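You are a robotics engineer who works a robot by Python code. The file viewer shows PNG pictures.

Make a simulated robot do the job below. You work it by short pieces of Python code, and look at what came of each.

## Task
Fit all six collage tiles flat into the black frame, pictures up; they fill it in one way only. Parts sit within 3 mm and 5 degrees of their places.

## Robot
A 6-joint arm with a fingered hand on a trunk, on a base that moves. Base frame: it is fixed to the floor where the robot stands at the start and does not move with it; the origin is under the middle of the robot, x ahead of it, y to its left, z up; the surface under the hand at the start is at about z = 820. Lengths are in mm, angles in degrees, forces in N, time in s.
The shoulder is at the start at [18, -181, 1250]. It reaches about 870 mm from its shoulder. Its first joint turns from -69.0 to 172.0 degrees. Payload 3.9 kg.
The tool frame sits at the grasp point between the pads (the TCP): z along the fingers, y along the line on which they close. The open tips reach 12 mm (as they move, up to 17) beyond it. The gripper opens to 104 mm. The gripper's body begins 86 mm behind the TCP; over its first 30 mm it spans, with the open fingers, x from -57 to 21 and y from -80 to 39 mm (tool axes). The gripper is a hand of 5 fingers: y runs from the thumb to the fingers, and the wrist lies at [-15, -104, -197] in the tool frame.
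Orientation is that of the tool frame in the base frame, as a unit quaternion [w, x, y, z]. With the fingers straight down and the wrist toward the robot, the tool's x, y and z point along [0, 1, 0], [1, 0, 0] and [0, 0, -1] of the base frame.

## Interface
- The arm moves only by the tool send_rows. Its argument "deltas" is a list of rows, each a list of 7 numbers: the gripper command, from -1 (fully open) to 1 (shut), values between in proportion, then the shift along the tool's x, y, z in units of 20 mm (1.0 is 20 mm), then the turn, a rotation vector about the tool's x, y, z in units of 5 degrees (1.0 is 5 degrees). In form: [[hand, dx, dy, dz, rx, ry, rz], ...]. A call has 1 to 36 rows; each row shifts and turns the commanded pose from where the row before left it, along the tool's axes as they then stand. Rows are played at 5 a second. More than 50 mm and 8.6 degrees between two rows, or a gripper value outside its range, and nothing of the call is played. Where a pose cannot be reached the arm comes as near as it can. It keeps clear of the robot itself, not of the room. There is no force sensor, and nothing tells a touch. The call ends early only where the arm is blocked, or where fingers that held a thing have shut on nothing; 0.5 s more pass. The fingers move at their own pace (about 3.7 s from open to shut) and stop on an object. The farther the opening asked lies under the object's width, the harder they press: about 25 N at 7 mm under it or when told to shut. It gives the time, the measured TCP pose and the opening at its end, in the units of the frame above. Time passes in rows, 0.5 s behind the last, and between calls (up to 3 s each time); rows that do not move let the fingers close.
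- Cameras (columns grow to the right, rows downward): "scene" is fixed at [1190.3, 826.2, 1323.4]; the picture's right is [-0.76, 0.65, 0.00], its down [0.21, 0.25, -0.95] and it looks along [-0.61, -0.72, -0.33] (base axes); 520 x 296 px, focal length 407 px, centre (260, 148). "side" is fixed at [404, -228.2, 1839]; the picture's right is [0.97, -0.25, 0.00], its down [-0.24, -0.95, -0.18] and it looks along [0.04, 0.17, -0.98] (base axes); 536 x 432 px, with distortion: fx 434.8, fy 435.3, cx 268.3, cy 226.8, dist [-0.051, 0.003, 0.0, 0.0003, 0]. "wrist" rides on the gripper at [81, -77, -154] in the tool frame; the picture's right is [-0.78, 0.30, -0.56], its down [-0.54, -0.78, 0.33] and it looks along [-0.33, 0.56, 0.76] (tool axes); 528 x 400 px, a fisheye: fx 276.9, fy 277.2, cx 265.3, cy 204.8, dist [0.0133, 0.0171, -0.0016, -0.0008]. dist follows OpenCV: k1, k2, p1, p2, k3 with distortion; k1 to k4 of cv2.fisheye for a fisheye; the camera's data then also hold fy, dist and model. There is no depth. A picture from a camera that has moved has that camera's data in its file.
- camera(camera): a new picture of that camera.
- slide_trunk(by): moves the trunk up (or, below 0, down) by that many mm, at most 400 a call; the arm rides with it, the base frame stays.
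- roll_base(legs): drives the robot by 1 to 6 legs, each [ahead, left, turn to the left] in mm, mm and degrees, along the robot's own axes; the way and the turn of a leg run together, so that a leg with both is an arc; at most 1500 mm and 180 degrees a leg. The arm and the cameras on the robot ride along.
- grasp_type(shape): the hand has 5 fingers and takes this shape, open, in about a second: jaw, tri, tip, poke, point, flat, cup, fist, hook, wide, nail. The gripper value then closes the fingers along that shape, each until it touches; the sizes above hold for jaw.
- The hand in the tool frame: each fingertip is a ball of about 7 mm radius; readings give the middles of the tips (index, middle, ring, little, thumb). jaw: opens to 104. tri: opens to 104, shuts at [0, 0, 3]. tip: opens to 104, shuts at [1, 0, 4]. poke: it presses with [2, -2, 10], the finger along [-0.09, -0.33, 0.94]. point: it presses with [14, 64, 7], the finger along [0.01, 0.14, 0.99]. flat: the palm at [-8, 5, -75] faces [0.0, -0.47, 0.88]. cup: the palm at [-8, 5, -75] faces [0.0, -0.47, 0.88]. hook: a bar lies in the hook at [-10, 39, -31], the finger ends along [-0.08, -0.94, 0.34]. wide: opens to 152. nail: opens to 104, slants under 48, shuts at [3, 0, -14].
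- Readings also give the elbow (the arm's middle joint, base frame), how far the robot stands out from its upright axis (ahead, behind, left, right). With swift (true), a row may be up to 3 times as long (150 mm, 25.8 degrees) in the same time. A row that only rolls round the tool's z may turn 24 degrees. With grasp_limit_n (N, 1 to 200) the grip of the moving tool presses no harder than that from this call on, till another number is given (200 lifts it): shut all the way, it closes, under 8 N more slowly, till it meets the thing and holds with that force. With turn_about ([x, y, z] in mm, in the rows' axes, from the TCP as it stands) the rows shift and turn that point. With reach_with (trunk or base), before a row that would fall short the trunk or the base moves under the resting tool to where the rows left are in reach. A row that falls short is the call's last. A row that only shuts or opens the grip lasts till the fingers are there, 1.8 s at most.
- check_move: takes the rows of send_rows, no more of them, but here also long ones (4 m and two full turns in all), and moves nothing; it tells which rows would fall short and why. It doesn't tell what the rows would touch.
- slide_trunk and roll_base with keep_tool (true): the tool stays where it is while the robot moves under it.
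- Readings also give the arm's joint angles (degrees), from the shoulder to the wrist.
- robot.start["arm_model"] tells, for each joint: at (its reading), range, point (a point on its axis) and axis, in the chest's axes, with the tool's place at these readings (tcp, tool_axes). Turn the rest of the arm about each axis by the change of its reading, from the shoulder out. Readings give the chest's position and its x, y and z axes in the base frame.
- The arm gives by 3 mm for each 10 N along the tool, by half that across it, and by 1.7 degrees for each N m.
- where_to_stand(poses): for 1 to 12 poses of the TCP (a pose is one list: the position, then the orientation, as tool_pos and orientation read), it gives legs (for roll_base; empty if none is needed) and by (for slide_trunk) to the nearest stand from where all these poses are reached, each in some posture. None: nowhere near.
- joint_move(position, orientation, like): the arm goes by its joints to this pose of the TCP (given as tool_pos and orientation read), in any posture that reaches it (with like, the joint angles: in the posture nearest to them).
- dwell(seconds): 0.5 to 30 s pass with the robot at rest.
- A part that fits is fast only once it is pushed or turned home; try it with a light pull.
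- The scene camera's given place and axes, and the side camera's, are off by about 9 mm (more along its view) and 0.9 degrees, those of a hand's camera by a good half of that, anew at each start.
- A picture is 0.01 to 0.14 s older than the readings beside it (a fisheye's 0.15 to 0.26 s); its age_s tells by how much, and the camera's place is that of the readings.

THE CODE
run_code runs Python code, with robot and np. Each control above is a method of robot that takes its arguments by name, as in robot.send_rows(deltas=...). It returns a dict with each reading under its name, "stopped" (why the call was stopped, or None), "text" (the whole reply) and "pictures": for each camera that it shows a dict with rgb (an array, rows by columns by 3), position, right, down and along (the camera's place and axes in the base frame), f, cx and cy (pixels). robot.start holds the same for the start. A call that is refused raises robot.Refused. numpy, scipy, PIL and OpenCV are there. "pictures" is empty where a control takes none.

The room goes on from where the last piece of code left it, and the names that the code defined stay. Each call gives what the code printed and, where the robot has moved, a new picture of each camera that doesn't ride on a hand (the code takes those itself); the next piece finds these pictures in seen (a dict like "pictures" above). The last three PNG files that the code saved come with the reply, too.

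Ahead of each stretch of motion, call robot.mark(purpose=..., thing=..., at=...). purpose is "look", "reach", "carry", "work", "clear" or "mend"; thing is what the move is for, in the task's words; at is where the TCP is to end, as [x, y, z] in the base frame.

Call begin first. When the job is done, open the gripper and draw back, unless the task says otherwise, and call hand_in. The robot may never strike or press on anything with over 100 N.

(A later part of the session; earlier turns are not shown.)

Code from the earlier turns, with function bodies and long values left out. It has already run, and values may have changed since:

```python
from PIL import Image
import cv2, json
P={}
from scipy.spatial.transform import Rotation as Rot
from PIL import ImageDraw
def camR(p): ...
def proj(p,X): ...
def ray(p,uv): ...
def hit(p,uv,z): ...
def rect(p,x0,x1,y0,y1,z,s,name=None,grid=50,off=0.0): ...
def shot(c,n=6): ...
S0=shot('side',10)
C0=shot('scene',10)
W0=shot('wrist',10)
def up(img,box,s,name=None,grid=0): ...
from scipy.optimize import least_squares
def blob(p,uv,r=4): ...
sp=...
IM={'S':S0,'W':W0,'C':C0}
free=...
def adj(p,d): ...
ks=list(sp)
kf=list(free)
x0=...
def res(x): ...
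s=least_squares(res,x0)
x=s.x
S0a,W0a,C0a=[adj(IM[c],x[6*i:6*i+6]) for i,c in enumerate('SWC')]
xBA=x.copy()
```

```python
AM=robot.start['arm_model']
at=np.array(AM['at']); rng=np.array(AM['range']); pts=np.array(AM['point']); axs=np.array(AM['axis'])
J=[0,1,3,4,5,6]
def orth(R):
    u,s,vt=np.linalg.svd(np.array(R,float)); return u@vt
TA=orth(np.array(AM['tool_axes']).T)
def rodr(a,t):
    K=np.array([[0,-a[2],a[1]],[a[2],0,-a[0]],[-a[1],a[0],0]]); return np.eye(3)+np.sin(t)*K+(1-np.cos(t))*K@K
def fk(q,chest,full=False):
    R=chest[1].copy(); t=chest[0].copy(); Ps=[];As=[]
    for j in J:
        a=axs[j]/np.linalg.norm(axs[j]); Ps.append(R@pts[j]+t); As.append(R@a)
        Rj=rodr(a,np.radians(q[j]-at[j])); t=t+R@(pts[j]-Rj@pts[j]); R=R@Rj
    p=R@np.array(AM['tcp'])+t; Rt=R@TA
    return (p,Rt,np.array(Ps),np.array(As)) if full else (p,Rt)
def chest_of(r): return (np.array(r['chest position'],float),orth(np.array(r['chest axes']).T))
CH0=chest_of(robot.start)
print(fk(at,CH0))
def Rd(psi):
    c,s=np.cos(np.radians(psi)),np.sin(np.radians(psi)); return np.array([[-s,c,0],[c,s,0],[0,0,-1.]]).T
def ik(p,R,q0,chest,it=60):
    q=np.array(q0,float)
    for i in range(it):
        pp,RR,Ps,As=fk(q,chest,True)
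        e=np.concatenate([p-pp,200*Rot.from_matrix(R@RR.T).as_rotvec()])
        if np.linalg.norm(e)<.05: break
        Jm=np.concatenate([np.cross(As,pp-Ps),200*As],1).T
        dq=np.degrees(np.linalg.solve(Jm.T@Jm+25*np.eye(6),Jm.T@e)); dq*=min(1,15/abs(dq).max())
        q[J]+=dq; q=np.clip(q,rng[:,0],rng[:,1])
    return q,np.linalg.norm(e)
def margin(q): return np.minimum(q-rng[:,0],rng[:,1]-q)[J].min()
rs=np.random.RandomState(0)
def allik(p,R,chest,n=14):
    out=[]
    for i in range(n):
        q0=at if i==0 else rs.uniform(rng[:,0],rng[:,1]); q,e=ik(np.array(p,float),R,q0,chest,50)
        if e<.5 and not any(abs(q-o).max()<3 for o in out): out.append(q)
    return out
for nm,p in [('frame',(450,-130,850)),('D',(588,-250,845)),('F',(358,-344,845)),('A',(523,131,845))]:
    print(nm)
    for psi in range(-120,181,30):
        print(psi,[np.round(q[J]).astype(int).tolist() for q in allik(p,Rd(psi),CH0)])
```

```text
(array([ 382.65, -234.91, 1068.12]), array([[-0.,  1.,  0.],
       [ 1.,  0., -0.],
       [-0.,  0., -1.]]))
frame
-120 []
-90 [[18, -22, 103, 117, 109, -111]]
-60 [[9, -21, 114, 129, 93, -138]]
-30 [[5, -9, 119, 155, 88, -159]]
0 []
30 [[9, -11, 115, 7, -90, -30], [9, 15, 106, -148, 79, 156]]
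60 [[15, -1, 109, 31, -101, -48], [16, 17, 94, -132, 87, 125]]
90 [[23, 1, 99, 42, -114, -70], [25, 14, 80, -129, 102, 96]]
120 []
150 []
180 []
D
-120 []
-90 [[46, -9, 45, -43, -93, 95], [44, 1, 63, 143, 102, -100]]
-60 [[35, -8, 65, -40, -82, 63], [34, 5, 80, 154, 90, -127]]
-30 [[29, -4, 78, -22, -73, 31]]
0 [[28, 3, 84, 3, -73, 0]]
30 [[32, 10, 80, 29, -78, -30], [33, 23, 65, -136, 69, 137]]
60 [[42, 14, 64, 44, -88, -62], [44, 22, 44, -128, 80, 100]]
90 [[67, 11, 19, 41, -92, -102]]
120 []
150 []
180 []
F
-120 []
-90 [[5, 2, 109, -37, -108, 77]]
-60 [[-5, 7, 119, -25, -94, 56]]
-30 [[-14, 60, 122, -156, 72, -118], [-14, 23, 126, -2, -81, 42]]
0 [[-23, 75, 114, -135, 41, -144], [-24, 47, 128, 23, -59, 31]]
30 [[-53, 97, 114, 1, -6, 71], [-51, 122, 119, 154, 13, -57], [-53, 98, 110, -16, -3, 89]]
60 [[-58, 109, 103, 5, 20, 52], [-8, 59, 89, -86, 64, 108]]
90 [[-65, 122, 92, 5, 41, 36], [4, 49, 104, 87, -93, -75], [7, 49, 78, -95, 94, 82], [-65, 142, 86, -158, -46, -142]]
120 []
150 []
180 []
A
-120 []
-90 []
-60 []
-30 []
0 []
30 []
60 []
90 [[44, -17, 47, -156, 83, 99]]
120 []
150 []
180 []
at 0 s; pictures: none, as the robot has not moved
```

```python
AX=np.array([axs[j]/np.linalg.norm(axs[j]) for j in J]); KK=[np.array([[0,-a[2],a[1]],[a[2],0,-a[0]],[-a[1],a[0],0]]) for a in AX]
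def fkv(Q):  # chest frame, Q (N,6)
    N=len(Q); R=np.tile(np.eye(3),(N,1,1)); t=np.zeros((N,3)); Ps=[];As=[]
    for i,j in enumerate(J):
        Ps.append(R@pts[j]+t); As.append(R@AX[i]); th=np.radians(Q[:,i]-at[j])
        Rj=np.eye(3)+np.sin(th)[:,None,None]*KK[i]+(1-np.cos(th))[:,None,None]*(KK[i]@KK[i])
        t=t+np.einsum('nij,nj->ni',R,pts[j]-Rj@pts[j]); R=R@Rj
    return R@np.array(AM['tcp'])+t,R@TA,np.stack(Ps,1),np.stack(As,1)
def ikv(p,R,Q0=None,it=25):
    N=len(p); Q=np.tile([20,15,85,0,-70,0.],(N,1)) if Q0 is None else np.array(Q0,float)
    for i in range(it):
        pp,RR,Ps,As=fkv(Q)
        e=np.concatenate([p-pp,200*Rot.from_matrix(R@RR.transpose(0,2,1)).as_rotvec()],1)
        Jt=np.concatenate([np.cross(As,pp[:,None]-Ps),200*As],2)
        dq=np.degrees(np.linalg.solve(Jt@Jt.transpose(0,2,1)+50*np.eye(6),(Jt@e[...,None]))[...,0]); dq*=np.minimum(1,20/np.maximum(abs(dq).max(1,keepdims=True),1e-9))
        Q=np.clip(Q+dq,rng[J,0],rng[J,1])
    return Q,np.linalg.norm(e,axis=1)
def Rz(a):
    c,s=np.cos(np.radians(a)),np.sin(np.radians(a)); return np.array([[c,-s,0],[s,c,0],[0,0,1]])
def score(Q,e):
    m=np.minimum(Q-rng[J,0],rng[J,1]-Q); m[:,2]=np.minimum(m[:,2],(Q[:,2]-15)*.7); m=np.minimum(m.min(1),-Q[:,4]-15)
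    return np.where(e<1,m,-20-e/10)
FC=np.array([449,-130.]); UP=-23.
def cellxy(c,r,upa=UP):
    u=np.array([np.cos(np.radians(upa)),np.sin(np.radians(upa))]); rt=np.array([u[1],-u[0]]); return FC+rt*(c-3)*32+u*(1.5-r)*32
KN={'A':((523,131),101,(0,1)),'B':((815,84),173,(1,3)),'C':((701,-40),69,(4,0)),'D':((588,-250),11,(6,1)),'E':((503,-397),65,(3,2)),'F':((358,-344),63,(5,3))}
PS=np.arange(-130,131,10)
def evalstand(b,upa=UP,tiles='ABCDEF'):
    Rb=Rz(b[2]); cp=Rb@CH0[0]+[b[0],b[1],b[3]]; cR=Rb@CH0[1]; Pp=[];RR=[]
    for k in tiles:
        xy,a,c=KN[k]; d=(upa-a+180)%360-180
        for ps in PS:
            Pp+= [[*xy,860],[*cellxy(*c,upa),870]]; RR+=[Rd(ps),Rd(ps+d)]
    Q,e=ikv((np.array(Pp)-cp)@cR,cR.T@np.array(RR),it=18); s=score(Q,e).reshape(len(tiles),len(PS),2).min(2)
    return s
import time; t0=time.time(); out=[]
tdir=np.array([.37,.929]); ndir=np.array([.929,-.37])
for s_ in range(0,501,100):
    for h in range(-40,61,20):
        for dz in (0,-100):
            xy=tdir*s_+ndir*20; b=(*xy,h,dz); s=evalstand(b)
            out.append((s.max(1).min(),s_,h,dz,s.max(1).round(),PS[s.argmax(1)]))
print(time.time()-t0)
out.sort(key=lambda o:-o[0])
for o in out[:25]: print(o)
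```

```text
2.905980348587036
(np.float64(-23.042383618131545), 500, 0, 0, array([-23.,  33.,  14.,  16., -23.,   8.]), array([  10,  -40,  -30, -110,  -70, -130]))
(np.float64(-23.244739669053313), 200, 0, 0, array([  3., -23.,  22.,  16.,  19., -23.]), array([ 70, -50,  50, -20,  30,  70]))
(np.float64(-23.299071730209757), 300, 0, 0, array([ 13.,   8.,  22.,  21.,  13., -23.]), array([  50,  -50,   30,  -50,   20, -130]))
(np.float64(-23.3009762214659), 400, -20, -100, array([  0., -23.,  18.,  28., -22.,   8.]), array([ 20, -80,  50, -20, -10,  10]))
(np.float64(-25.226757755847068), 400, -20, 0, array([ 10., -25.,  28.,  35.,   2.,  24.]), array([ 40, -90,  30, -20, -30,  20]))
(np.float64(-25.273619126097323), 500, -20, 0, array([ 18., -22.,  29.,  23., -25.,  15.]), array([ 40, -80,  10, -50, -60, -20]))
(np.float64(-26.036320611603443), 200, 0, -100, array([-23., -23.,   9., -21.,   2., -26.]), array([  60,  -50,   60,  -20,   50, -130]))
(np.float64(-26.124324092513216), 400, 0, 0, array([ 17.,  20.,  18.,  20.,  10., -26.]), array([  70,  -50,    0,  -90,  -10, -130]))
(np.float64(-26.256800873481744), 500, -20, -100, array([  6., -21.,  23.,  30., -26.,  14.]), array([ 50, -80,  30, -30, -40, -10]))
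(np.float64(-26.82711599889588), 300, -20, 0, array([-22., -27.,  19.,  30.,  11.,  22.]), array([ 70,  50,  40, -10,   0,  20]))
(np.float64(-27.300694404575182), 0, 20, 0, array([  5., -27.,  21.,  15.,  13., -25.]), array([120, -40,  60, -10,  80, 130]))
(np.float64(-27.506069515652378), 100, 20, 0, array([ 12., -21.,  14.,   6.,   3., -28.]), array([ 80, -30,  50, -30,  80, -90]))
(np.float64(-27.635137460873956), 500, -40, -100, array([-21., -28.,  13., -20., -28.,   9.]), array([ 20,  40,   0, -50, -70, -30]))
(np.float64(-29.111642234335058), 300, -20, -100, array([-29., -27.,  14.,  21.,   9.,   7.]), array([60, 60, 60, 20, 20, 40]))
(np.float64(-29.449491233350503), 300, 0, -100, array([-22.,  11.,   1., -21., -23., -29.]), array([  50,  -50,   20,  -70,   30, -130]))
(np.float64(-29.583364849198567), 100, 0, -100, array([-29., -30.,  10.,   4.,   3., -23.]), array([120, -60,  50,  10,  80, 120]))
(np.float64(-29.711097792506063), 100, 0, 0, array([-22., -30.,  18.,  20.,  10.,   5.]), array([120,  60,  60, -20,  80, 120]))
(np.float64(-29.756571161069125), 500, -40, 0, array([  6., -27.,  11., -23., -30.,  11.]), array([ 30,  10, -10, -50, -60, -60]))
(np.float64(-31.036076335142493), 0, 40, 0, array([ 15.,   3.,   8., -23., -31., -28.]), array([ 100,  -10,   50,  -60, -130,  -70]))
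(np.float64(-31.956096392753576), 200, 20, 0, array([ 14.,  22.,   7., -25., -23., -32.]), array([  80,  -20,   10,  -50, -130, -120]))
(np.float64(-32.39654736908574), 400, -40, 0, array([-27., -32.,   6.,  12., -24.,  18.]), array([ 70,  30,  10, -40, -60,   0]))
(np.float64(-33.33024133059395), 400, -40, -100, array([-33., -32.,   6.,  22., -22.,  14.]), array([ 60,  40,  20, -30, -50,  10]))
(np.float64(-33.398374955204915), 500, 0, -100, array([-27., -23., -21., -21., -22., -33.]), array([  70,   10,  -50, -130, -100,  -90]))
(np.float64(-33.680660240672566), 200, -20, 0, array([-34., -31.,   7.,  27., -22.,  15.]), array([110,  50,  40,  40, -40,  60]))
(np.float64(-33.77795480646398), 0, 20, -100, array([-21., -26.,   5., -22., -21., -34.]), array([ 60, -40,  80,   0, 100, -20]))
at 0 s; pictures: none, as the robot has not moved
```

```python
out=[]
for n_ in (0,25):
  for s_ in range(300,501,25):
    for h in range(-24,5,4):
        for dz in (50,0,-50):
            xy=tdir*s_+ndir*n_; b=(*xy,h,dz); s=evalstand(b)
            out.append((s.max(1).min().round(),n_,s_,h,dz,s.max(1).round(),PS[s.argmax(1)]))
out.sort(key=lambda o:-o[0])
for o in out[:20]: print(o)
def quat(R):
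    q=Rot.from_matrix(R).as_quat(); return [float(q[3]),float(q[0]),float(q[1]),float(q[2])]
print('table edge',hit(S0a,[(263,3),(240,165),(222,295)],823)[:,:2]@ndir, hit(S0a,[(263,3),(240,165),(222,295)],823))
```

```text
(np.float64(8.0), 0, 325, 4, 50, array([22.,  8., 32., 28., 10.,  8.]), array([  70,  -40,   30,  -50,    0, -130]))
(np.float64(7.0), 25, 375, 0, 50, array([24., 17., 33., 29.,  8.,  7.]), array([  70,  -50,   20,  -60,  -10, -130]))
(np.float64(6.0), 0, 350, 4, 50, array([26., 13., 32., 28.,  6., 10.]), array([  70,  -40,   30,  -60,  -10, -130]))
(np.float64(5.0), 25, 350, 0, 50, array([24., 12., 31., 28., 12.,  5.]), array([  60,  -50,   30,  -50,    0, -130]))
(np.float64(4.0), 25, 400, 0, 50, array([24., 20., 34., 30.,  4.,  8.]), array([  70,  -50,   20,  -70,  -20, -130]))
(np.float64(3.0), 0, 375, 4, 50, array([26., 16., 35., 31.,  3., 11.]), array([  70,  -40,   20,  -70,  -20, -130]))
(np.float64(3.0), 25, 325, 0, 50, array([21.,  6., 30., 27., 17.,  3.]), array([  60,  -50,   30,  -40,   10, -130]))
(np.float64(2.0), 25, 425, 0, 50, array([24., 23., 36., 26.,  2.,  8.]), array([  70,  -50,   10,  -80,  -30, -130]))
(np.float64(1.0), 0, 400, 4, 50, array([25., 19., 34., 27.,  1., 12.]), array([  70,  -40,   10,  -80,  -30, -130]))
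(np.float64(1.0), 0, 425, 4, 50, array([25., 21., 30., 23.,  1.,  3.]), array([  70,  -40,    0,  -90,  -40, -130]))
(np.float64(1.0), 25, 400, -8, 50, array([23.,  1., 36., 38.,  1., 22.]), array([ 50, -50,  30, -40, -30,  10]))
(np.float64(0.0), 25, 400, -12, 0, array([14.,  1., 31., 33.,  0., 18.]), array([ 40, -60,  30, -40, -20,   0]))
(np.float64(-1.0), 0, 300, 4, 50, array([22., -1., 31., 28., 15.,  5.]), array([  60,  -40,   30,  -40,   10, -130]))
(np.float64(-20.0), 0, 400, -4, 50, array([ 25.,   0.,  34.,  37., -20.,  21.]), array([ 60, -50,  20, -40, -30,   0]))
(np.float64(-20.0), 25, 300, 0, 50, array([ 21.,   0.,  30.,  27.,  16., -20.]), array([  50,  -40,   30,  -40,   20, -130]))
(np.float64(-20.0), 25, 325, -4, 50, array([ 21., -20.,  32.,  31.,  13., -20.]), array([ 50, -50,  30, -40,   0,  30]))
(np.float64(-20.0), 25, 375, -12, 0, array([ 13., -20.,  30.,  30.,   5.,  18.]), array([ 40, -60,  40, -30, -10,  10]))
(np.float64(-20.0), 25, 375, -8, 50, array([ 21., -20.,  36.,  36.,   5.,  23.]), array([ 50, -50,  30, -40, -20,  10]))
(np.float64(-20.0), 25, 400, -16, -50, array([  6., -20.,  24.,  29., -20.,  10.]), array([ 30, -70,  40, -30, -10,   0]))
(np.float64(-20.0), 25, 475, 4, 50, array([ 15.,  31.,  30.,  22., -20.,  11.]), array([  50,  -40,  -20, -110,  -70, -130]))
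table edge [331.67 336.78 340.44] [[ 569.35  533.1   823.  ]
 [ 407.35  112.55  823.  ]
 [ 294.38 -180.98  823.  ]]
at 0 s; pictures: none, as the robot has not moved
```

```python
for tiles,sr in (('FED',range(0,401,50)),('CAB',range(200,551,50))):
    out=[]
    for s_ in sr:
        for h in range(-30,31,10):
            for dz in (60,0):
                xy=tdir*s_; b=(*xy,h,dz); s=evalstand(b,tiles=tiles)
                out.append((s.max(1).min().round(),s_,h,dz,s.max(1).round(),PS[s.argmax(1)]))
    out.sort(key=lambda o:-o[0]); print(tiles)
    for o in out[:8]: print(o)
    for o in [o for o in out if o[3]==0][:8]: print(o)
```

```text
FED
(np.float64(19.0), 200, 0, 60, array([19., 22., 29.]), array([ 90,  30, -20]))
(np.float64(19.0), 250, 0, 60, array([19., 22., 31.]), array([ 60,  20, -30]))
(np.float64(17.0), 250, -10, 60, array([27., 17., 36.]), array([ 20,  10, -20]))
(np.float64(17.0), 250, -10, 0, array([17., 17., 27.]), array([30, 20, 40]))
(np.float64(16.0), 100, 10, 60, array([16., 21., 26.]), array([120,  70, -20]))
(np.float64(16.0), 150, 0, 60, array([19., 16., 30.]), array([ 50,  50, -20]))
(np.float64(15.0), 300, -10, 60, array([27., 15., 37.]), array([ 20, -10, -20]))
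(np.float64(15.0), 300, -10, 0, array([18., 15., 28.]), array([ 20,  10, -20]))
(np.float64(17.0), 250, -10, 0, array([17., 17., 27.]), array([30, 20, 40]))
(np.float64(15.0), 300, -10, 0, array([18., 15., 28.]), array([ 20,  10, -20]))
(np.float64(12.0), 300, -20, 0, array([23., 12., 33.]), array([ 30, -10,   0]))
(np.float64(10.0), 200, -10, 0, array([19., 10., 25.]), array([ 30,  40, -10]))
(np.float64(9.0), 100, 0, 0, array([ 9., 10., 22.]), array([ 70,  80, -10]))
(np.float64(9.0), 350, -20, 0, array([24.,  9., 34.]), array([ 30, -20, -20]))
(np.float64(8.0), 0, 10, 0, array([ 8.,  9., 21.]), array([130,  90,   0]))
(np.float64(7.0), 50, 10, 0, array([ 7., 16., 19.]), array([130,  80, -10]))
CAB
(np.float64(23.0), 350, 10, 60, array([30., 24., 23.]), array([ 10,  70, -30]))
(np.float64(23.0), 400, 10, 60, array([30., 23., 29.]), array([-10,  70, -30]))
(np.float64(21.0), 250, 20, 60, array([23., 21., 23.]), array([ 10,  80, -20]))
(np.float64(21.0), 450, 0, 0, array([32., 21., 24.]), array([  0,  60, -50]))
(np.float64(19.0), 400, 0, 0, array([26., 20., 19.]), array([ 10,  70, -50]))
(np.float64(18.0), 550, 0, 60, array([38., 20., 18.]), array([-10,  50, -60]))
(np.float64(16.0), 200, 30, 60, array([16., 19., 28.]), array([-80,  80, -10]))
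(np.float64(16.0), 500, 0, 60, array([39., 31., 16.]), array([  0,  70, -50]))
(np.float64(21.0), 450, 0, 0, array([32., 21., 24.]), array([  0,  60, -50]))
(np.float64(19.0), 400, 0, 0, array([26., 20., 19.]), array([ 10,  70, -50]))
(np.float64(14.0), 350, 10, 0, array([14., 14., 28.]), array([-20,  70, -20]))
(np.float64(11.0), 250, 10, 0, array([19., 15., 11.]), array([ 30,  70, -40]))
(np.float64(11.0), 350, 0, 0, array([27., 15., 11.]), array([ 30,  60, -50]))
(np.float64(8.0), 300, 10, 0, array([ 8., 15., 22.]), array([  0,  80, -30]))
(np.float64(6.0), 200, 20, 0, array([ 6., 14., 21.]), array([ 10,  80, -20]))
(np.float64(6.0), 250, 20, 0, array([ 6., 11., 26.]), array([-100,   80,  -10]))
at 0 s; pictures: none, as the robot has not moved
```

```python
robot.mark(purpose='reach',thing='green L tile with the brass knob',at=[437,-49,1066])
r=robot.roll_base(legs=[[78,259,-10]]); print(r['text'])
LAST=r
W1=shot('wrist',4); S1=shot('side',6); C1=shot('scene',4)
W1['state']=r; W0['state']=robot.start
up(W1['rgb'],(0,0,528,400),3,'c.png',20)
CH=chest_of(r)
q0=np.array(r['joint angles'])
for psi in (10,20,30,40,50):
    print(psi,[np.round(ik(np.array(p),Rd(ps),[20,15,0,85,0,-70,0],CH)[0][J]) for p,ps in (([358,-344,950],psi),([358,-344,840],psi),([*cellxy(5,3),850],psi-86))])
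```

```text
clock: 2.1
tool_pos: [434.9, -53.8, 1064.1]
orientation: [-0.002, 0.766, 0.643, 0.002]
gripper_width: 104.2
shape: jaw
fingertips: [[6.4, 57.9, 3.6], [-10.9, 58.7, 4.5], [-28.0, 59.2, 0.3], [-43.2, 57.4, -18.6], [0.1, -58.5, 1.8]]
joint angles: [26.6, 53.3, 0.0, 131.7, -126.2, 103.6, -146.7]
elbow: [147.7, -210.7, 1083.5]
trunk travel left (down, up): [-354.0, 103.0]
robot x, y, heading: [102.6, 253.1, -10.1]
stands out: [459.0, 305.0, 289.0, 533.0]
chest position: [75.8, 248.6, 1250.9]
chest axes: [[0.9843, -0.1743, -0.0291], [0.1745, 0.9846, 0.0053], [0.0277, -0.0102, 0.9996]]
10 [array([-26.,  97., 107.,  94., -27.,  -7.]), array([-45., 104.,  84., 164., -20., -78.]), array([ -4.,  12., 119., -23., -98.,  62.])]
20 [array([-23.,  97., 101., 105., -31., -24.]), array([-27.,  86.,  87., 123., -34., -58.]), array([ -8.,  15., 122., -17., -93.,  57.])]
30 [array([-20.,  98.,  84., 137., -49., -67.]), array([-15.,  77.,  83., 113., -51., -64.]), array([-12.,  21., 125., -10., -88.,  53.])]
40 [array([-16.,  94.,  85., 131., -56., -72.]), array([ -4.,  70.,  78., 107., -65., -73.]), array([-15.,  27., 127.,  -2., -83.,  50.])]
50 [array([-10.,  90.,  81., 129., -69., -80.]), array([  5.,  65.,  72., 102., -78., -82.]), array([-20.,  36., 128.,   6., -75.,  48.])]
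at 2 s; pictures: scene, side, c.png
```

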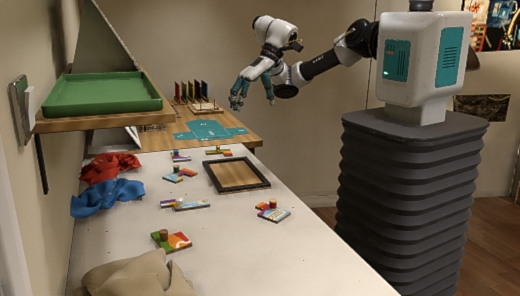

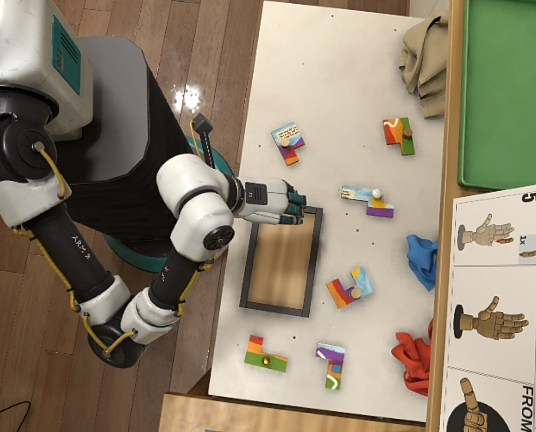

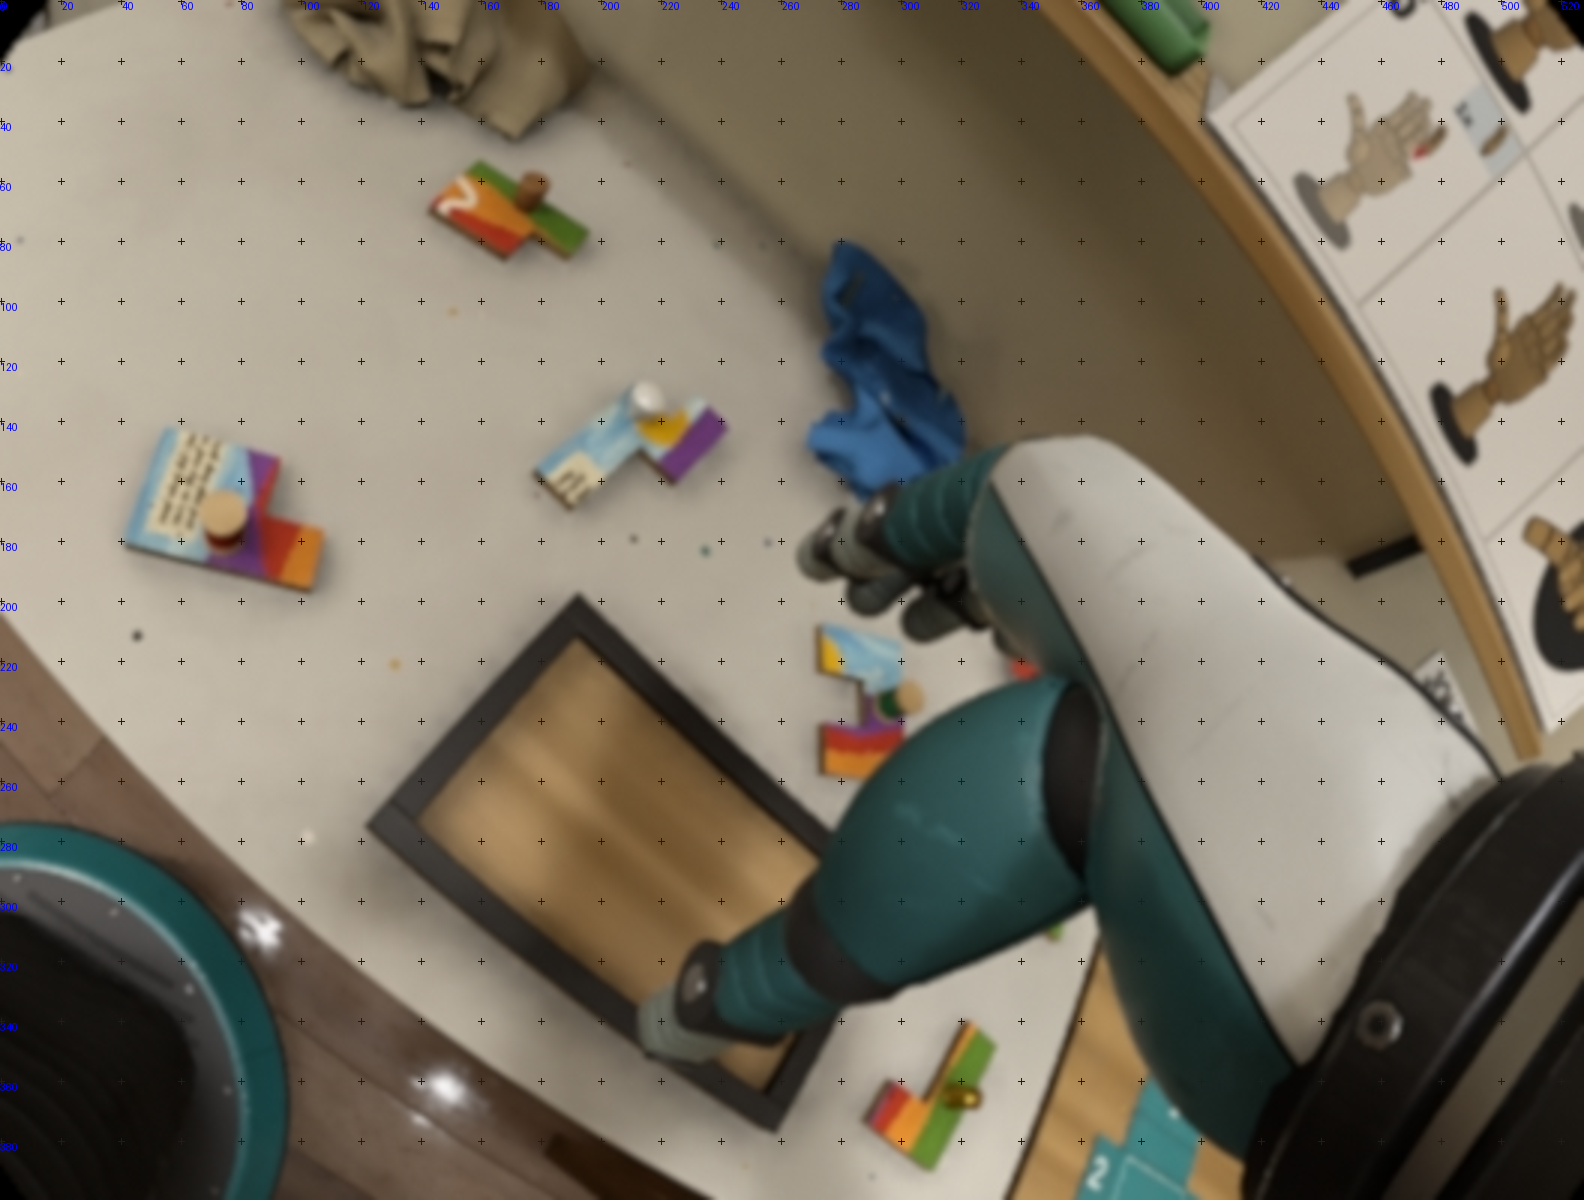

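```python
def Rof(r):
    w,x,y,z=r['orientation']; return Rot.from_quat([x,y,z,w]).as_matrix()
print(fk(q0,CH),Rof(r))
for psi in (45,60):
  print(psi,[np.round(q) for q in allik([358,-344,910],Rd(psi),CH,30)])
qh=ik(np.array([358,-344,910]),Rd(50),[-8,82,0,80,115,-66,-77],CH)[0]
for t in np.linspace(0,1,11):
    q=q0+(qh-q0)*t; p,R,Ps,As=fk(q,CH,True); print(round(t,1),p.round(),(p[:2]@ndir).round(),R[:,2].round(2),'elbow',Ps[2].round(),'wrist',Ps[4].round(),'cam',(p+R@[81,-77,-154]).round())
for ps0 in (40,50,60,70):
  q=qh; print(ps0)
  for t in np.linspace(0,1,6):
    p=np.array([358,-344,890])*(1-t)+t*np.array([*cellxy(5,3),890]); q,e=ik(p,Rd(ps0-86*t),q,CH); print(q[J].round(),round(e,2),fk(q,CH,True)[2][2].round())
rect(S1a:=adj(S1,xBA[:6]),290,690,-460,40,832,2.5,'a.png')
up(C1['rgb'],(145,135,300,260),9,'b.png')
```

```text
(array([ 433.77,  -50.42, 1066.89]), array([[ 0.18,  0.98, -0.  ],
       [ 0.98, -0.18,  0.  ],
       [ 0.  , -0.  , -1.  ]])) [[ 0.17  0.98  0.  ]
 [ 0.98 -0.17  0.01]
 [ 0.01 -0.   -1.  ]]
45 [array([-10.,  84.,   0.,  81., 123., -64., -76.]), array([-47.,  98.,   0.,  67., -14.,  57.,  65.]), array([ -1.,  71.,   0.,  58., -67.,  78.,  86.])]
60 [array([  9.,  70.,   0.,  75., 106., -88., -84.]), array([-59., 107.,   0.,  61.,  -2.,  66.,  48.]), array([ 15.,  64.,   0.,  49., -83.,  95.,  73.])]
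0.0 [ 434.  -50. 1067.] 422.0 [-0.  0. -1.] elbow [ 146. -213. 1083.] wrist [ 329.  -47. 1264.] cam [ 372.   42. 1221.]
0.1 [ 426.   26. 1096.] 386.0 [-0.04  0.46 -0.89] elbow [ 132. -219. 1089.] wrist [ 330.  -75. 1271.] cam [ 360.   29. 1274.]
0.2 [ 423.   68. 1176.] 368.0 [-0.09  0.85 -0.51] elbow [ 118. -225. 1096.] wrist [ 336. -112. 1277.] cam [ 367.  -24. 1333.]
0.3 [ 445.   43. 1280.] 398.0 [-0.03  1.    0.05] elbow [ 106. -230. 1103.] wrist [ 346. -157. 1279.] cam [ 392. -117. 1368.]
0.4 [ 495.  -54. 1357.] 480.0 [0.19 0.8  0.58] elbow [  94. -235. 1112.] wrist [ 356. -208. 1272.] cam [ 421. -230. 1356.]
0.5 [ 548. -200. 1365.] 584.0 [0.47 0.31 0.83] elbow [  84. -239. 1122.] wrist [ 364. -261. 1255.] cam [ 433. -334. 1294.]
0.6 [ 576. -348. 1291.] 664.0 [ 0.69 -0.27  0.68] elbow [  75. -244. 1133.] wrist [ 364. -311. 1229.] cam [ 417. -403. 1203.]
0.7 [ 559. -448. 1162.] 684.0 [ 0.71 -0.68  0.2 ] elbow [  67. -247. 1144.] wrist [ 357. -356. 1197.] cam [ 376. -424. 1114.]
0.8 [ 501. -472. 1026.] 640.0 [ 0.53 -0.75 -0.39] elbow [  60. -251. 1157.] wrist [ 343. -392. 1163.] cam [ 324. -407. 1057.]
0.9 [ 426. -426.  933.] 553.0 [ 0.25 -0.48 -0.84] elbow [  55. -254. 1169.] wrist [ 323. -418. 1132.] cam [ 279. -375. 1043.]
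1.0 [ 358. -344.  910.] 460.0 [ 0. -0. -1.] elbow [  52. -256. 1182.] wrist [ 302. -434. 1107.] cam [ 246. -351. 1064.]
40
[-14.  84.  82. 123. -58. -74.] 0.03 [  45. -260. 1208.]
[-37. 105.  90. 151. -28. -71.] 29.64 [ 104. -261. 1299.]
[-42. 110.  95. 159. -15. -59.] 48.86 [ 128. -256. 1311.]
[ -45.  119.   91.  164.   -7. -111.] 262.45 [ 168. -242. 1337.]
[-48. 146. 136. 164.  71. -51.] 291.54 [ 274. -156. 1407.]
[-51. 147. 135. 164.  54. -19.] 183.21 [ 286. -152. 1396.]
50
[ -0.  74.  78. 111. -75. -78.] 0.01 [  54. -251. 1159.]
[-30.  98.  91. 139. -37. -72.] 17.61 [  76. -264. 1275.]
[-36. 104.  98. 139. -20. -52.] 40.64 [  99. -262. 1296.]
[-46. 115.  95. 164.  -9. -80.] 137.71 [ 152. -250. 1322.]
[ -40.  130.   84.  164.   -5. -172.] 604.69 [ 201. -211. 1390.]
[-47. 140. 134. 164.  51. -35.] 166.11 [ 252. -181. 1393.]
60
[ 10.  67.  73. 103. -88. -85.] 0.0 [  77. -242. 1128.]
[-24.  93.  89. 134. -49. -78.] 0.02 [  60. -264. 1252.]
[-32. 101.  98. 134. -27. -57.] 30.15 [  85. -263. 1285.]
[-45. 114.  97. 164. -13. -75.] 48.19 [ 148. -251. 1321.]
[ -42.  127.   96.  164.   -3. -157.] 533.25 [ 194. -221. 1373.]
[-40. 126. 132. 164.  44. -59.] 168.17 [ 186. -224. 1374.]
70
[  18.   62.   69.   95. -100.  -94.] 0.0 [ 104. -233. 1110.]
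[ -7.  78.  86. 115. -69. -77.] 0.0 [  46. -255. 1178.]
[-31. 100.  96. 139. -33. -70.] 19.77 [  83. -263. 1284.]
[-38. 107. 103. 141. -17. -53.] 39.85 [ 112. -259. 1306.]
[-44. 119. 100. 157.  -6. -96.] 247.04 [ 167. -241. 1341.]
[ -37.  136.   97.  164.    2. -172.] 586.46 [ 211. -190. 1418.]
at 2 s; pictures: a.png, b.png
```

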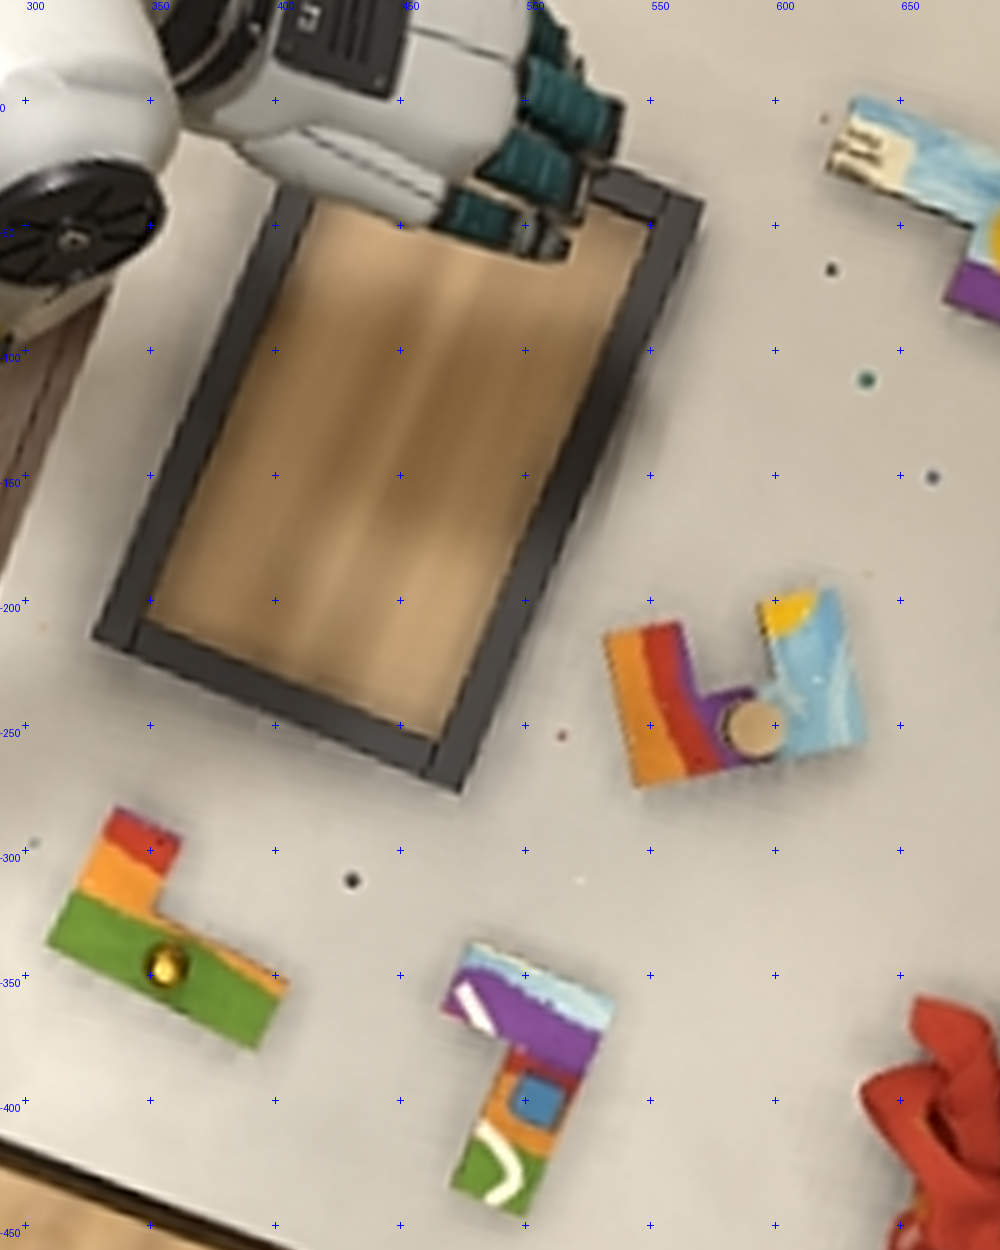

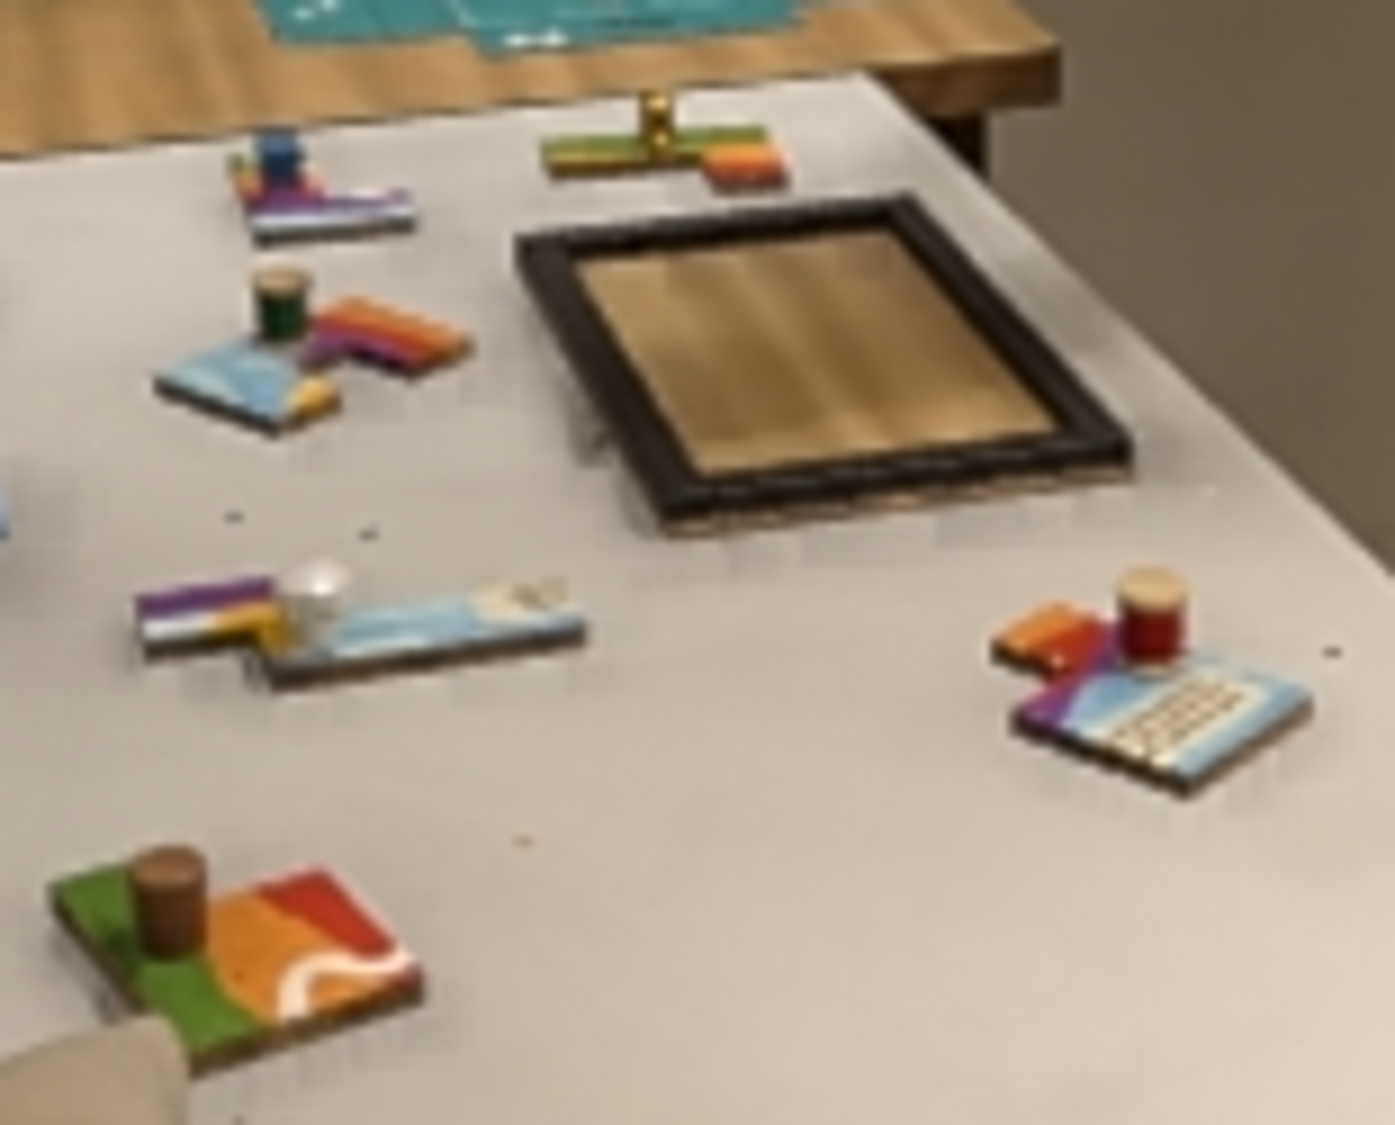

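```python
FC=np.array([448,-130.])
def smin(Q):
    pp,RR,Ps,As=fkv(Q); Jt=np.concatenate([np.cross(As,pp[:,None]-Ps),200*As],2); return np.linalg.svd(Jt,compute_uv=False)[:,-1]
def score2(Q,e):
    m=np.minimum(Q-rng[J,0],rng[J,1]-Q).min(1); m=np.minimum(m,smin(Q)*.5)
    return np.where(e<1,m,-20)
def chest_at(b):
    Rb=Rz(b[2]); return Rb@(CH0[0]-[2.3,0,0])+[b[0],b[1],b[3]],Rb@CH0[1]
def evalpath(b,upa=UP,tiles='ABCDEF',seed=(20,15,85,0,-70,0)):
    cp,cR=chest_at(b); A=[];B=[];pa=[];pb=[]
    for k in tiles:
        xy,a,c=KN[k]; d=(upa-a+180)%360-180
        for ps in PS: A.append([*xy,860]);B.append([*cellxy(*c,upa),870]);pa.append(ps);pb.append(ps+d)
    A,B,pa,pb=map(np.array,(A,B,pa,pb))
    def sol(t,Q,it):
        R=np.array([Rd(x) for x in pa*(1-t)+pb*t]); return ikv((A*(1-t)+B*t-cp)@cR,cR.T@R,Q,it)
    Qm,e=sol(.5,np.tile(np.array(seed,float),(len(A),1)),20); s=score2(Qm,e)
    for ts in ((.4,.3,.2,.1,0),(.6,.7,.8,.9,1)):
        Q=Qm
        for t in ts:
            Q,e=sol(t,Q,6); s=np.minimum(s,score2(Q,e))
    return s.reshape(len(tiles),len(PS))
for dz in (100,50,0,-50,-100,-150):
    s=evalpath((102.6,253.1,-10.1,dz)); print(dz,s.max(1).round(),PS[s.argmax(1)])
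    s=evalpath((102.6,253.1,-10.1,dz),seed=(10,40,115,-140,85,-150)); print('   cur branch',s.max(1).round(),PS[s.argmax(1)])
RES=[]
for s_ in range(0,551,90):
    for h in range(-40,31,10):
        for dz in (80,0):
            xy=tdir*s_; s=evalpath((*xy,h,dz)); RES.append((s_,h,dz,s.max(1).round(),PS[s.argmax(1)]))
for o in RES:
    if (o[3]>8).sum()>=3: print(o)
```

```text
100 [ 11. -20.  24.  43.  18.  23.] [  80 -130   20  -20  -10   40]
   cur branch [-20. -20. -20. -20. -20. -20.] [-130 -130 -130 -130 -130 -130]
50 [  7. -20.  26.  34.  19.   5.] [  70 -130   30  -20    0  -20]
   cur branch [-20. -20. -20. -20. -20. -20.] [-130 -130 -130 -130 -130 -130]
0 [  3. -20.  26.  27.  16. -20.] [  70 -130   40  -20   10 -130]
   cur branch [-20. -20. -20.   3. -20. -20.] [-130 -130 -130  -30 -130 -130]
-50 [-20. -20.  20.  21.  11. -20.] [-130 -130   50  -20   20 -130]
   cur branch [-20. -20. -20.   4. -20. -20.] [-130 -130 -130  -30 -130 -130]
-100 [-20. -20.  16.  14.   3. -20.] [-130 -130   60  -20   30 -130]
   cur branch [-20. -20. -20.   5. -20. -20.] [-130 -130 -130  -40 -130 -130]
-150 [-20. -20.   8.   8. -20. -20.] [-130 -130   70  -20 -130 -130]
   cur branch [-20. -20. -20.   4. -20. -20.] [-130 -130 -130  -30 -130 -130]
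(0, 10, 80, array([  0., -20.,  12.,  28.,  12.,  18.]), array([ 110, -130,   20,   20,   90,  110]))
(0, 10, 0, array([  1., -20.,  12.,  21.,   9.,   8.]), array([ 130, -130,   50,    0,   90,  130]))
(0, 20, 80, array([ 15., -20.,  24.,  29.,  20., -20.]), array([ 130, -130,   40,  -10,   80, -130]))
(0, 30, 80, array([ 21., -20.,  26.,  23., -20., -20.]), array([ 110, -130,   60,  -10, -130, -130]))
(90, 0, 80, array([  3., -20.,  13.,  30.,   7.,  20.]), array([ 120, -130,   30,   10,   60,   70]))
(90, 0, 0, array([  0., -20.,  15.,  23.,  10.,   8.]), array([ 130, -130,   50,  -10,   80,  110]))
(90, 10, 80, array([ 11., -20.,  26.,  29.,  19.,  13.]), array([ 110, -130,   40,  -20,   60,  130]))
(90, 20, 80, array([ 18., -20.,  30.,  24., -20., -20.]), array([ 100, -130,   50,  -20, -130, -130]))
(90, 20, 0, array([ 12., -20.,  16.,  10., -20., -20.]), array([  80, -130,   50,  -20, -130, -130]))
(90, 30, 80, array([ 27., -20.,  24.,  17., -20., -20.]), array([  90, -130,   50,  -30, -130, -130]))
(180, -10, 80, array([  1., -20.,  14.,  35.,   7.,  24.]), array([ 110, -130,   30,    0,  -30,   50]))
(180, -10, 0, array([-20., -20.,  16.,  26.,   5.,  11.]), array([-130, -130,   40,  -10,   40,   80]))
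(180, 0, 80, array([ 10., -20.,  26.,  33.,  18.,  10.]), array([ 100, -130,   40,  -20,   30,  100]))
(180, 0, 0, array([  2., -20.,  24.,  20.,  16., -20.]), array([  80, -130,   50,  -20,   30, -130]))
(180, 10, 80, array([ 17., -20.,  32.,  28.,  11., -20.]), array([  80, -130,   40,  -30,   10, -130]))
(180, 10, 0, array([ 12., -20.,  19.,   9., -20., -20.]), array([  70, -130,   50,  -30, -130, -130]))
(180, 20, 80, array([ 25., -20.,  26.,  17., -20., -20.]), array([  80, -130,   40,  -50, -130, -130]))
(180, 30, 80, array([ 21.,  21.,  13., -20., -20., -20.]), array([  80,  -10,   10, -130, -130, -130]))
(270, -20, 80, array([  1., -20.,  12.,  33.,  10.,  26.]), array([ 100, -130,   10,  -10,  -30,   30]))
(270, -20, 0, array([-20., -20.,  15.,  32.,   7.,  23.]), array([-130, -130,   30,    0,  -20,   20]))
(270, -10, 80, array([ 10., -20.,  24.,  39.,  18.,  20.]), array([  80, -130,   30,  -20,  -10,   50]))
(270, -10, 0, array([  4., -20.,  26.,  28.,  16., -20.]), array([  70, -130,   40,  -20,   10, -130]))
(270, 0, 80, array([ 19., -20.,  33.,  33.,  16., -20.]), array([  70, -130,   30,  -30,    0, -130]))
(270, 0, 0, array([ 11., -20.,  25.,  17., -20., -20.]), array([  60, -130,   40,  -40, -130, -130]))
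(270, 10, 80, array([ 24.,   6.,  29.,  19., -20., -20.]), array([  70,  -30,   30,  -50, -130, -130]))
(270, 10, 0, array([ 12.,  18.,  10., -20., -20., -20.]), array([  70,  -40,   20, -130, -130, -130]))
(270, 20, 80, array([ 22.,  20.,  16., -20., -20., -20.]), array([ 100,  -20,    0, -130, -130, -130]))
(360, -30, 0, array([-20., -20.,  11.,  29., -20.,  25.]), array([-130, -130,   10,  -20, -130,   10]))
(360, -20, 80, array([ 11., -20.,  21.,  35., -20.,  25.]), array([  60, -130,   10,  -40, -130,    0]))
(360, -20, 0, array([  5., -20.,  23.,  35.,   4.,  21.]), array([  50, -130,   30,  -10,  -30,   20]))
(360, -10, 80, array([ 20., -20.,  32.,  39.,   2.,  14.]), array([  50, -130,   20,  -30,  -40,  -10]))
(360, -10, 0, array([ 15., -20.,  29.,  26.,   5., -20.]), array([  40, -130,   40,  -40,  -10, -130]))
(360, 0, 80, array([ 26., -20.,  34.,  26.,   6., -20.]), array([  60, -130,   20,  -60,  -20, -130]))
(360, 0, 0, array([ 14.,  15.,  18.,  10., -20., -20.]), array([  70,  -50,   20,  -70, -130, -130]))
(360, 10, 80, array([ 23.,  20.,  22.,  14., -20., -20.]), array([  80,  -40,    0,  -90, -130, -130]))
(450, -30, 80, array([ 13., -20.,  10., -20., -20.,  18.]), array([  50, -130,  -30, -130, -130,  -40]))
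(450, -30, 0, array([  9., -20.,  19.,  13., -20.,  17.]), array([  40, -130,    0,  -50, -130,  -20]))
(450, -20, 80, array([ 22., -20.,  27.,  10., -20.,  19.]), array([  40, -130,  -10,  -50, -130,  -30]))
(450, -20, 0, array([ 17., -20.,  27.,  31., -20.,  16.]), array([  30, -130,   10,  -40, -130,  -10]))
(450, -10, 80, array([ 30., -20.,  31.,  29., -20.,  16.]), array([  50, -130,   10,  -50, -130,  -30]))
(450, -10, 0, array([ 18.,   1.,  31.,  25., -20., -20.]), array([  60,  -60,   20,  -60, -130, -130]))
(450, 0, 80, array([ 28.,  15.,  32.,  26., -20.,   0.]), array([  70,  -50,    0,  -80, -130,  -80]))
(450, 0, 0, array([  9.,  14.,  16.,   8., -20., -20.]), array([  40,  -50,  -10, -100, -130, -130]))
(450, 10, 80, array([ 16.,  17.,  18.,  13., -20., -20.]), array([  30,  -20,  -30, -110, -130, -130]))
(540, -10, 0, array([ 17.,   6.,  30.,  20., -20.,   1.]), array([  40,  -70,    0,  -60, -130,  -60]))
(540, 0, 80, array([ 18.,  18.,  28.,  10., -20.,  10.]), array([  20,  -60,  -20,  -60, -130,  -80]))
(540, 0, 0, array([-20.,  12.,  17.,  11., -20., -20.]), array([-130,  -40,  -30, -100, -130, -130]))
at 2 s; pictures: none, as the robot has not moved
```

```python
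print('shelf end',hit(W0a,[(486,224)],1149), hit(W0a,[(486,224)],1149)[0,:2]@tdir)
CHh=(CH[0]+[0,0,95],CH[1])
qm=None
for ps0 in (20,30,40,50):
  q=ik(np.array([*cellxy(5,3),870]),Rd(ps0-86),[20,15,0,85,0,-70,0],CHh)[0]; print(ps0)
  for t in np.linspace(1,0,6):
    p=np.array([358,-344,870])*(1-t)+t*np.array([*cellxy(5,3),870]); q,e=ik(p,Rd(ps0-86*t),q,CHh); print(q[J].round(),round(e,2),smin(q[J][None]).round(),fk(q,CHh,True)[2][2].round())
  for z in (900,950,1000):
    qh,e=ik(np.array([358,-344,z]),Rd(ps0),q,CHh)
    tr=np.array([fk(q0+(qh-q0)*t,CHh)[0] for t in np.linspace(0,1,30)]); d=tr[-1]-tr[0]; d/=np.linalg.norm(d)
    print('   z',z,qh[J].round(),round(e,1),'dev',np.linalg.norm(np.cross(tr-tr[0],d),axis=1).max().round(),'nmax',(tr[:,:2]@ndir).max().round(),'zmin',tr[:,2].min().round())
```

```text
shelf end [[ 544.08 -505.23 1149.  ]] -268.0485374542896
20
[-11.  12. 111. -20. -79.  61.] 0.0 [88.] [  30.    7. 1023.]
[-17.  27. 112.  -4. -68.  54.] 0.0 [79.] [  -8.  -70. 1057.]
[-24.  44. 110.  13. -52.  47.] 0.0 [68.] [ -30. -144. 1116.]
[-28.  57. 104.  33. -35.  29.] 0.03 [50.] [ -26. -196. 1175.]
[-25.  66.  96.  71. -29. -12.] 0.03 [39.] [  -3. -224. 1211.]
[-10.  64.  80.  97. -48. -56.] 0.0 [51.] [  30. -225. 1196.]
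   z 900 [-16.  72.  84. 104. -43. -53.] 0.0 dev 316.0 nmax 664.0 zmin 900.0
   z 950 [-39. 100.  84. 154. -29. -77.] 0.0 dev 296.0 nmax 656.0 zmin 950.0
   z 1000 [-35. 105.  83. 154. -33. -72.] 33.7 dev 305.0 nmax 668.0 zmin 997.0
30
[-14.  16. 113. -15. -74.  55.] 0.0 [85.] [  12.  -10. 1030.]
[-20.  32. 113.   3. -62.  48.] 0.0 [75.] [ -21.  -93. 1074.]
[-26.  49. 110.  21. -45.  38.] 0.01 [63.] [ -33. -164. 1137.]
[-28.  61. 103.  47. -31.  13.] 0.0 [45.] [ -19. -209. 1191.]
[-21.  66.  92.  87. -35. -34.] 0.0 [45.] [   8. -227. 1210.]
[ -3.  61.  74.  98. -59. -68.] 0.01 [49.] [  49. -220. 1182.]
   z 900 [ -8.  67.  79. 104. -56. -65.] 0.0 dev 350.0 nmax 679.0 zmin 900.0
   z 950 [-18.  82.  84. 120. -48. -66.] 0.0 dev 328.0 nmax 669.0 zmin 950.0
   z 1000 [-35. 104.  81. 155. -40. -82.] 18.6 dev 311.0 nmax 668.0 zmin 996.0
40
[-17.  20. 115.  -8. -69.  48.] 0.0 [82.] [  -4.  -31. 1040.]
[-23.  37. 114.  10. -55.  41.] 0.0 [71.] [ -30. -116. 1093.]
[-27.  53. 109.  30. -39.  27.] 0.02 [58.] [ -31. -181. 1157.]
[-26.  64. 102.  64. -31.  -8.] 0.0 [42.] [ -10. -218. 1203.]
[-15.  65.  87.  95. -45. -51.] 0.0 [52.] [  20. -225. 1200.]
[  4.  58.  67.  96. -70. -79.] 0.0 [47.] [  72. -214. 1169.]
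   z 900 [  0.  63.  73. 101. -68. -76.] 0.0 dev 381.0 nmax 690.0 zmin 900.0
   z 950 [ -7.  74.  79. 111. -64. -72.] 0.0 dev 363.0 nmax 683.0 zmin 950.0
   z 1000 [-19.  91.  82. 132. -55. -77.] 0.0 dev 339.0 nmax 675.0 zmin 999.0
50
[-19.  25. 116.  -0. -64.  42.] 0.0 [78.] [ -18.  -56. 1054.]
[-25.  43. 113.  19. -49.  33.] 0.01 [68.] [ -35. -139. 1113.]
[-27.  57. 108.  43. -35.  12.] 0.0 [52.] [ -25. -196. 1174.]
[-23.  65.  98.  80. -35. -29.] 0.04 [46.] [   1. -223. 1206.]
[ -8.  62.  82.  97. -56. -64.] 0.01 [53.] [  35. -220. 1185.]
[ 12.  54.  60.  91. -81. -90.] 0.0 [43.] [ 100. -209. 1161.]
   z 900 [  8.  59.  67.  96. -80. -85.] 0.0 dev 408.0 nmax 698.0 zmin 900.0
   z 950 [  3.  67.  74. 104. -77. -80.] 0.0 dev 394.0 nmax 691.0 zmin 950.0
   z 1000 [ -2.  77.  79. 114. -74. -78.] 0.0 dev 382.0 nmax 686.0 zmin 1000.0
at 2 s; pictures: none, as the robot has not moved
```

```python
HP=np.array([[0,0,0],[6,74,10],[-45,70,0],[0,-68,10],[81,-77,-154],[-58,60,-60],[24,60,-60]],float)
def legs(qs,chest,n=16):
    L=0;dev=[];nm=-1e9;zm=1e9;dm=1e9
    for a,b in zip(qs[:-1],qs[1:]):
        Q=a+(b-a)*np.linspace(0,1,n)[:,None]; p,R,Ps,As=fkv(Q)
        H=(p[:,None]+np.einsum('nij,kj->nki',R,HP))
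        dm=min(dm,np.hypot(H[...,0]-20,H[...,1]).min())
        H=H@chest[1].T+chest[0]; tr=H[:,0]
        L+=np.linalg.norm(np.diff(tr,axis=0),axis=1).sum(); d=tr[-1]-tr[0]; l=np.linalg.norm(d); d/=l
        s=np.clip((tr-tr[0])@d,0,l); dev.append(np.linalg.norm(tr-tr[0]-s[:,None]*d,axis=1).max()); nm=max(nm,(H[...,:2]@ndir).max()); zm=min(zm,H[...,2].min())
    return L,np.array(dev),nm,zm,dm
from scipy.optimize import minimize
qh=ik(np.array([358,-344,915]),Rd(30),[-8,67,0,79,104,-56,-65],CHh)[0]; print(qh)
for q6 in (40,25,-25,-40):
    def cost(v):
        m=np.array([v[0],v[1],v[2],v[3],q6,v[4]]); L,dev,nm,zm,dm=legs([q0[J],m,qh[J]],CHh)
        jl=np.linalg.norm(m-q0[J])+np.linalg.norm(m-qh[J])
        return L+.5*jl+5*np.clip(dev-130,0,None).sum()+5*max(nm-620,0)+5*max(900-zm,0)+5*max(330-dm,0)+10*np.clip(12-np.minimum(m-rng[J,0],rng[J,1]-m),0,None).sum()
    m0=(q0[J]+qh[J])/2; s=minimize(cost,np.delete(m0,4),method='Nelder-Mead',options=dict(maxiter=1500,initial_simplex=np.vstack([np.delete(m0,4),np.delete(m0,4)+20*np.eye(5)])))
    m=np.insert(s.x,4,q6); print(m.round(),legs([q0[J],m,qh[J]],CHh),fk(np.insert(m,2,0),CHh)[0].round(),smin(m[None]))
```

```text
[-10.52  70.94   0.    80.68 107.2  -54.03 -64.51]
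[-48.  77.  78.  22.  40. 129.] (np.float64(790.9663259832614), array([ 88.18, 119.18]), np.float64(586.4562657286675), np.float64(886.7805427087493), np.float64(330.0000000003689)) [ 363. -316.  989.] [3.52]
[-45.  87.  96.   4.  25. 105.] (np.float64(786.0551072476956), array([ 89.08, 111.8 ]), np.float64(619.9999624106185), np.float64(896.3844210000116), np.float64(327.5446489449923)) [ 415. -192.  994.] [11.88]
[-50.  89. 127. -66. -25.  25.] (np.float64(860.0999084601123), array([113.9, 130. ]), np.float64(602.5162573874923), np.float64(883.9654924790692), np.float64(330.00000000709855)) [ 437.  -67. 1066.] [11.33]
[-34.  82. 111. -20. -40. -56.] (np.float64(1034.2934885330899), array([129.86, 127.9 ]), np.float64(619.5684619996925), np.float64(883.3606212734101), np.float64(330.0000019966718)) [ 485. -339. 1125.] [8.88]
at 2 s; pictures: none, as the robot has not moved
```

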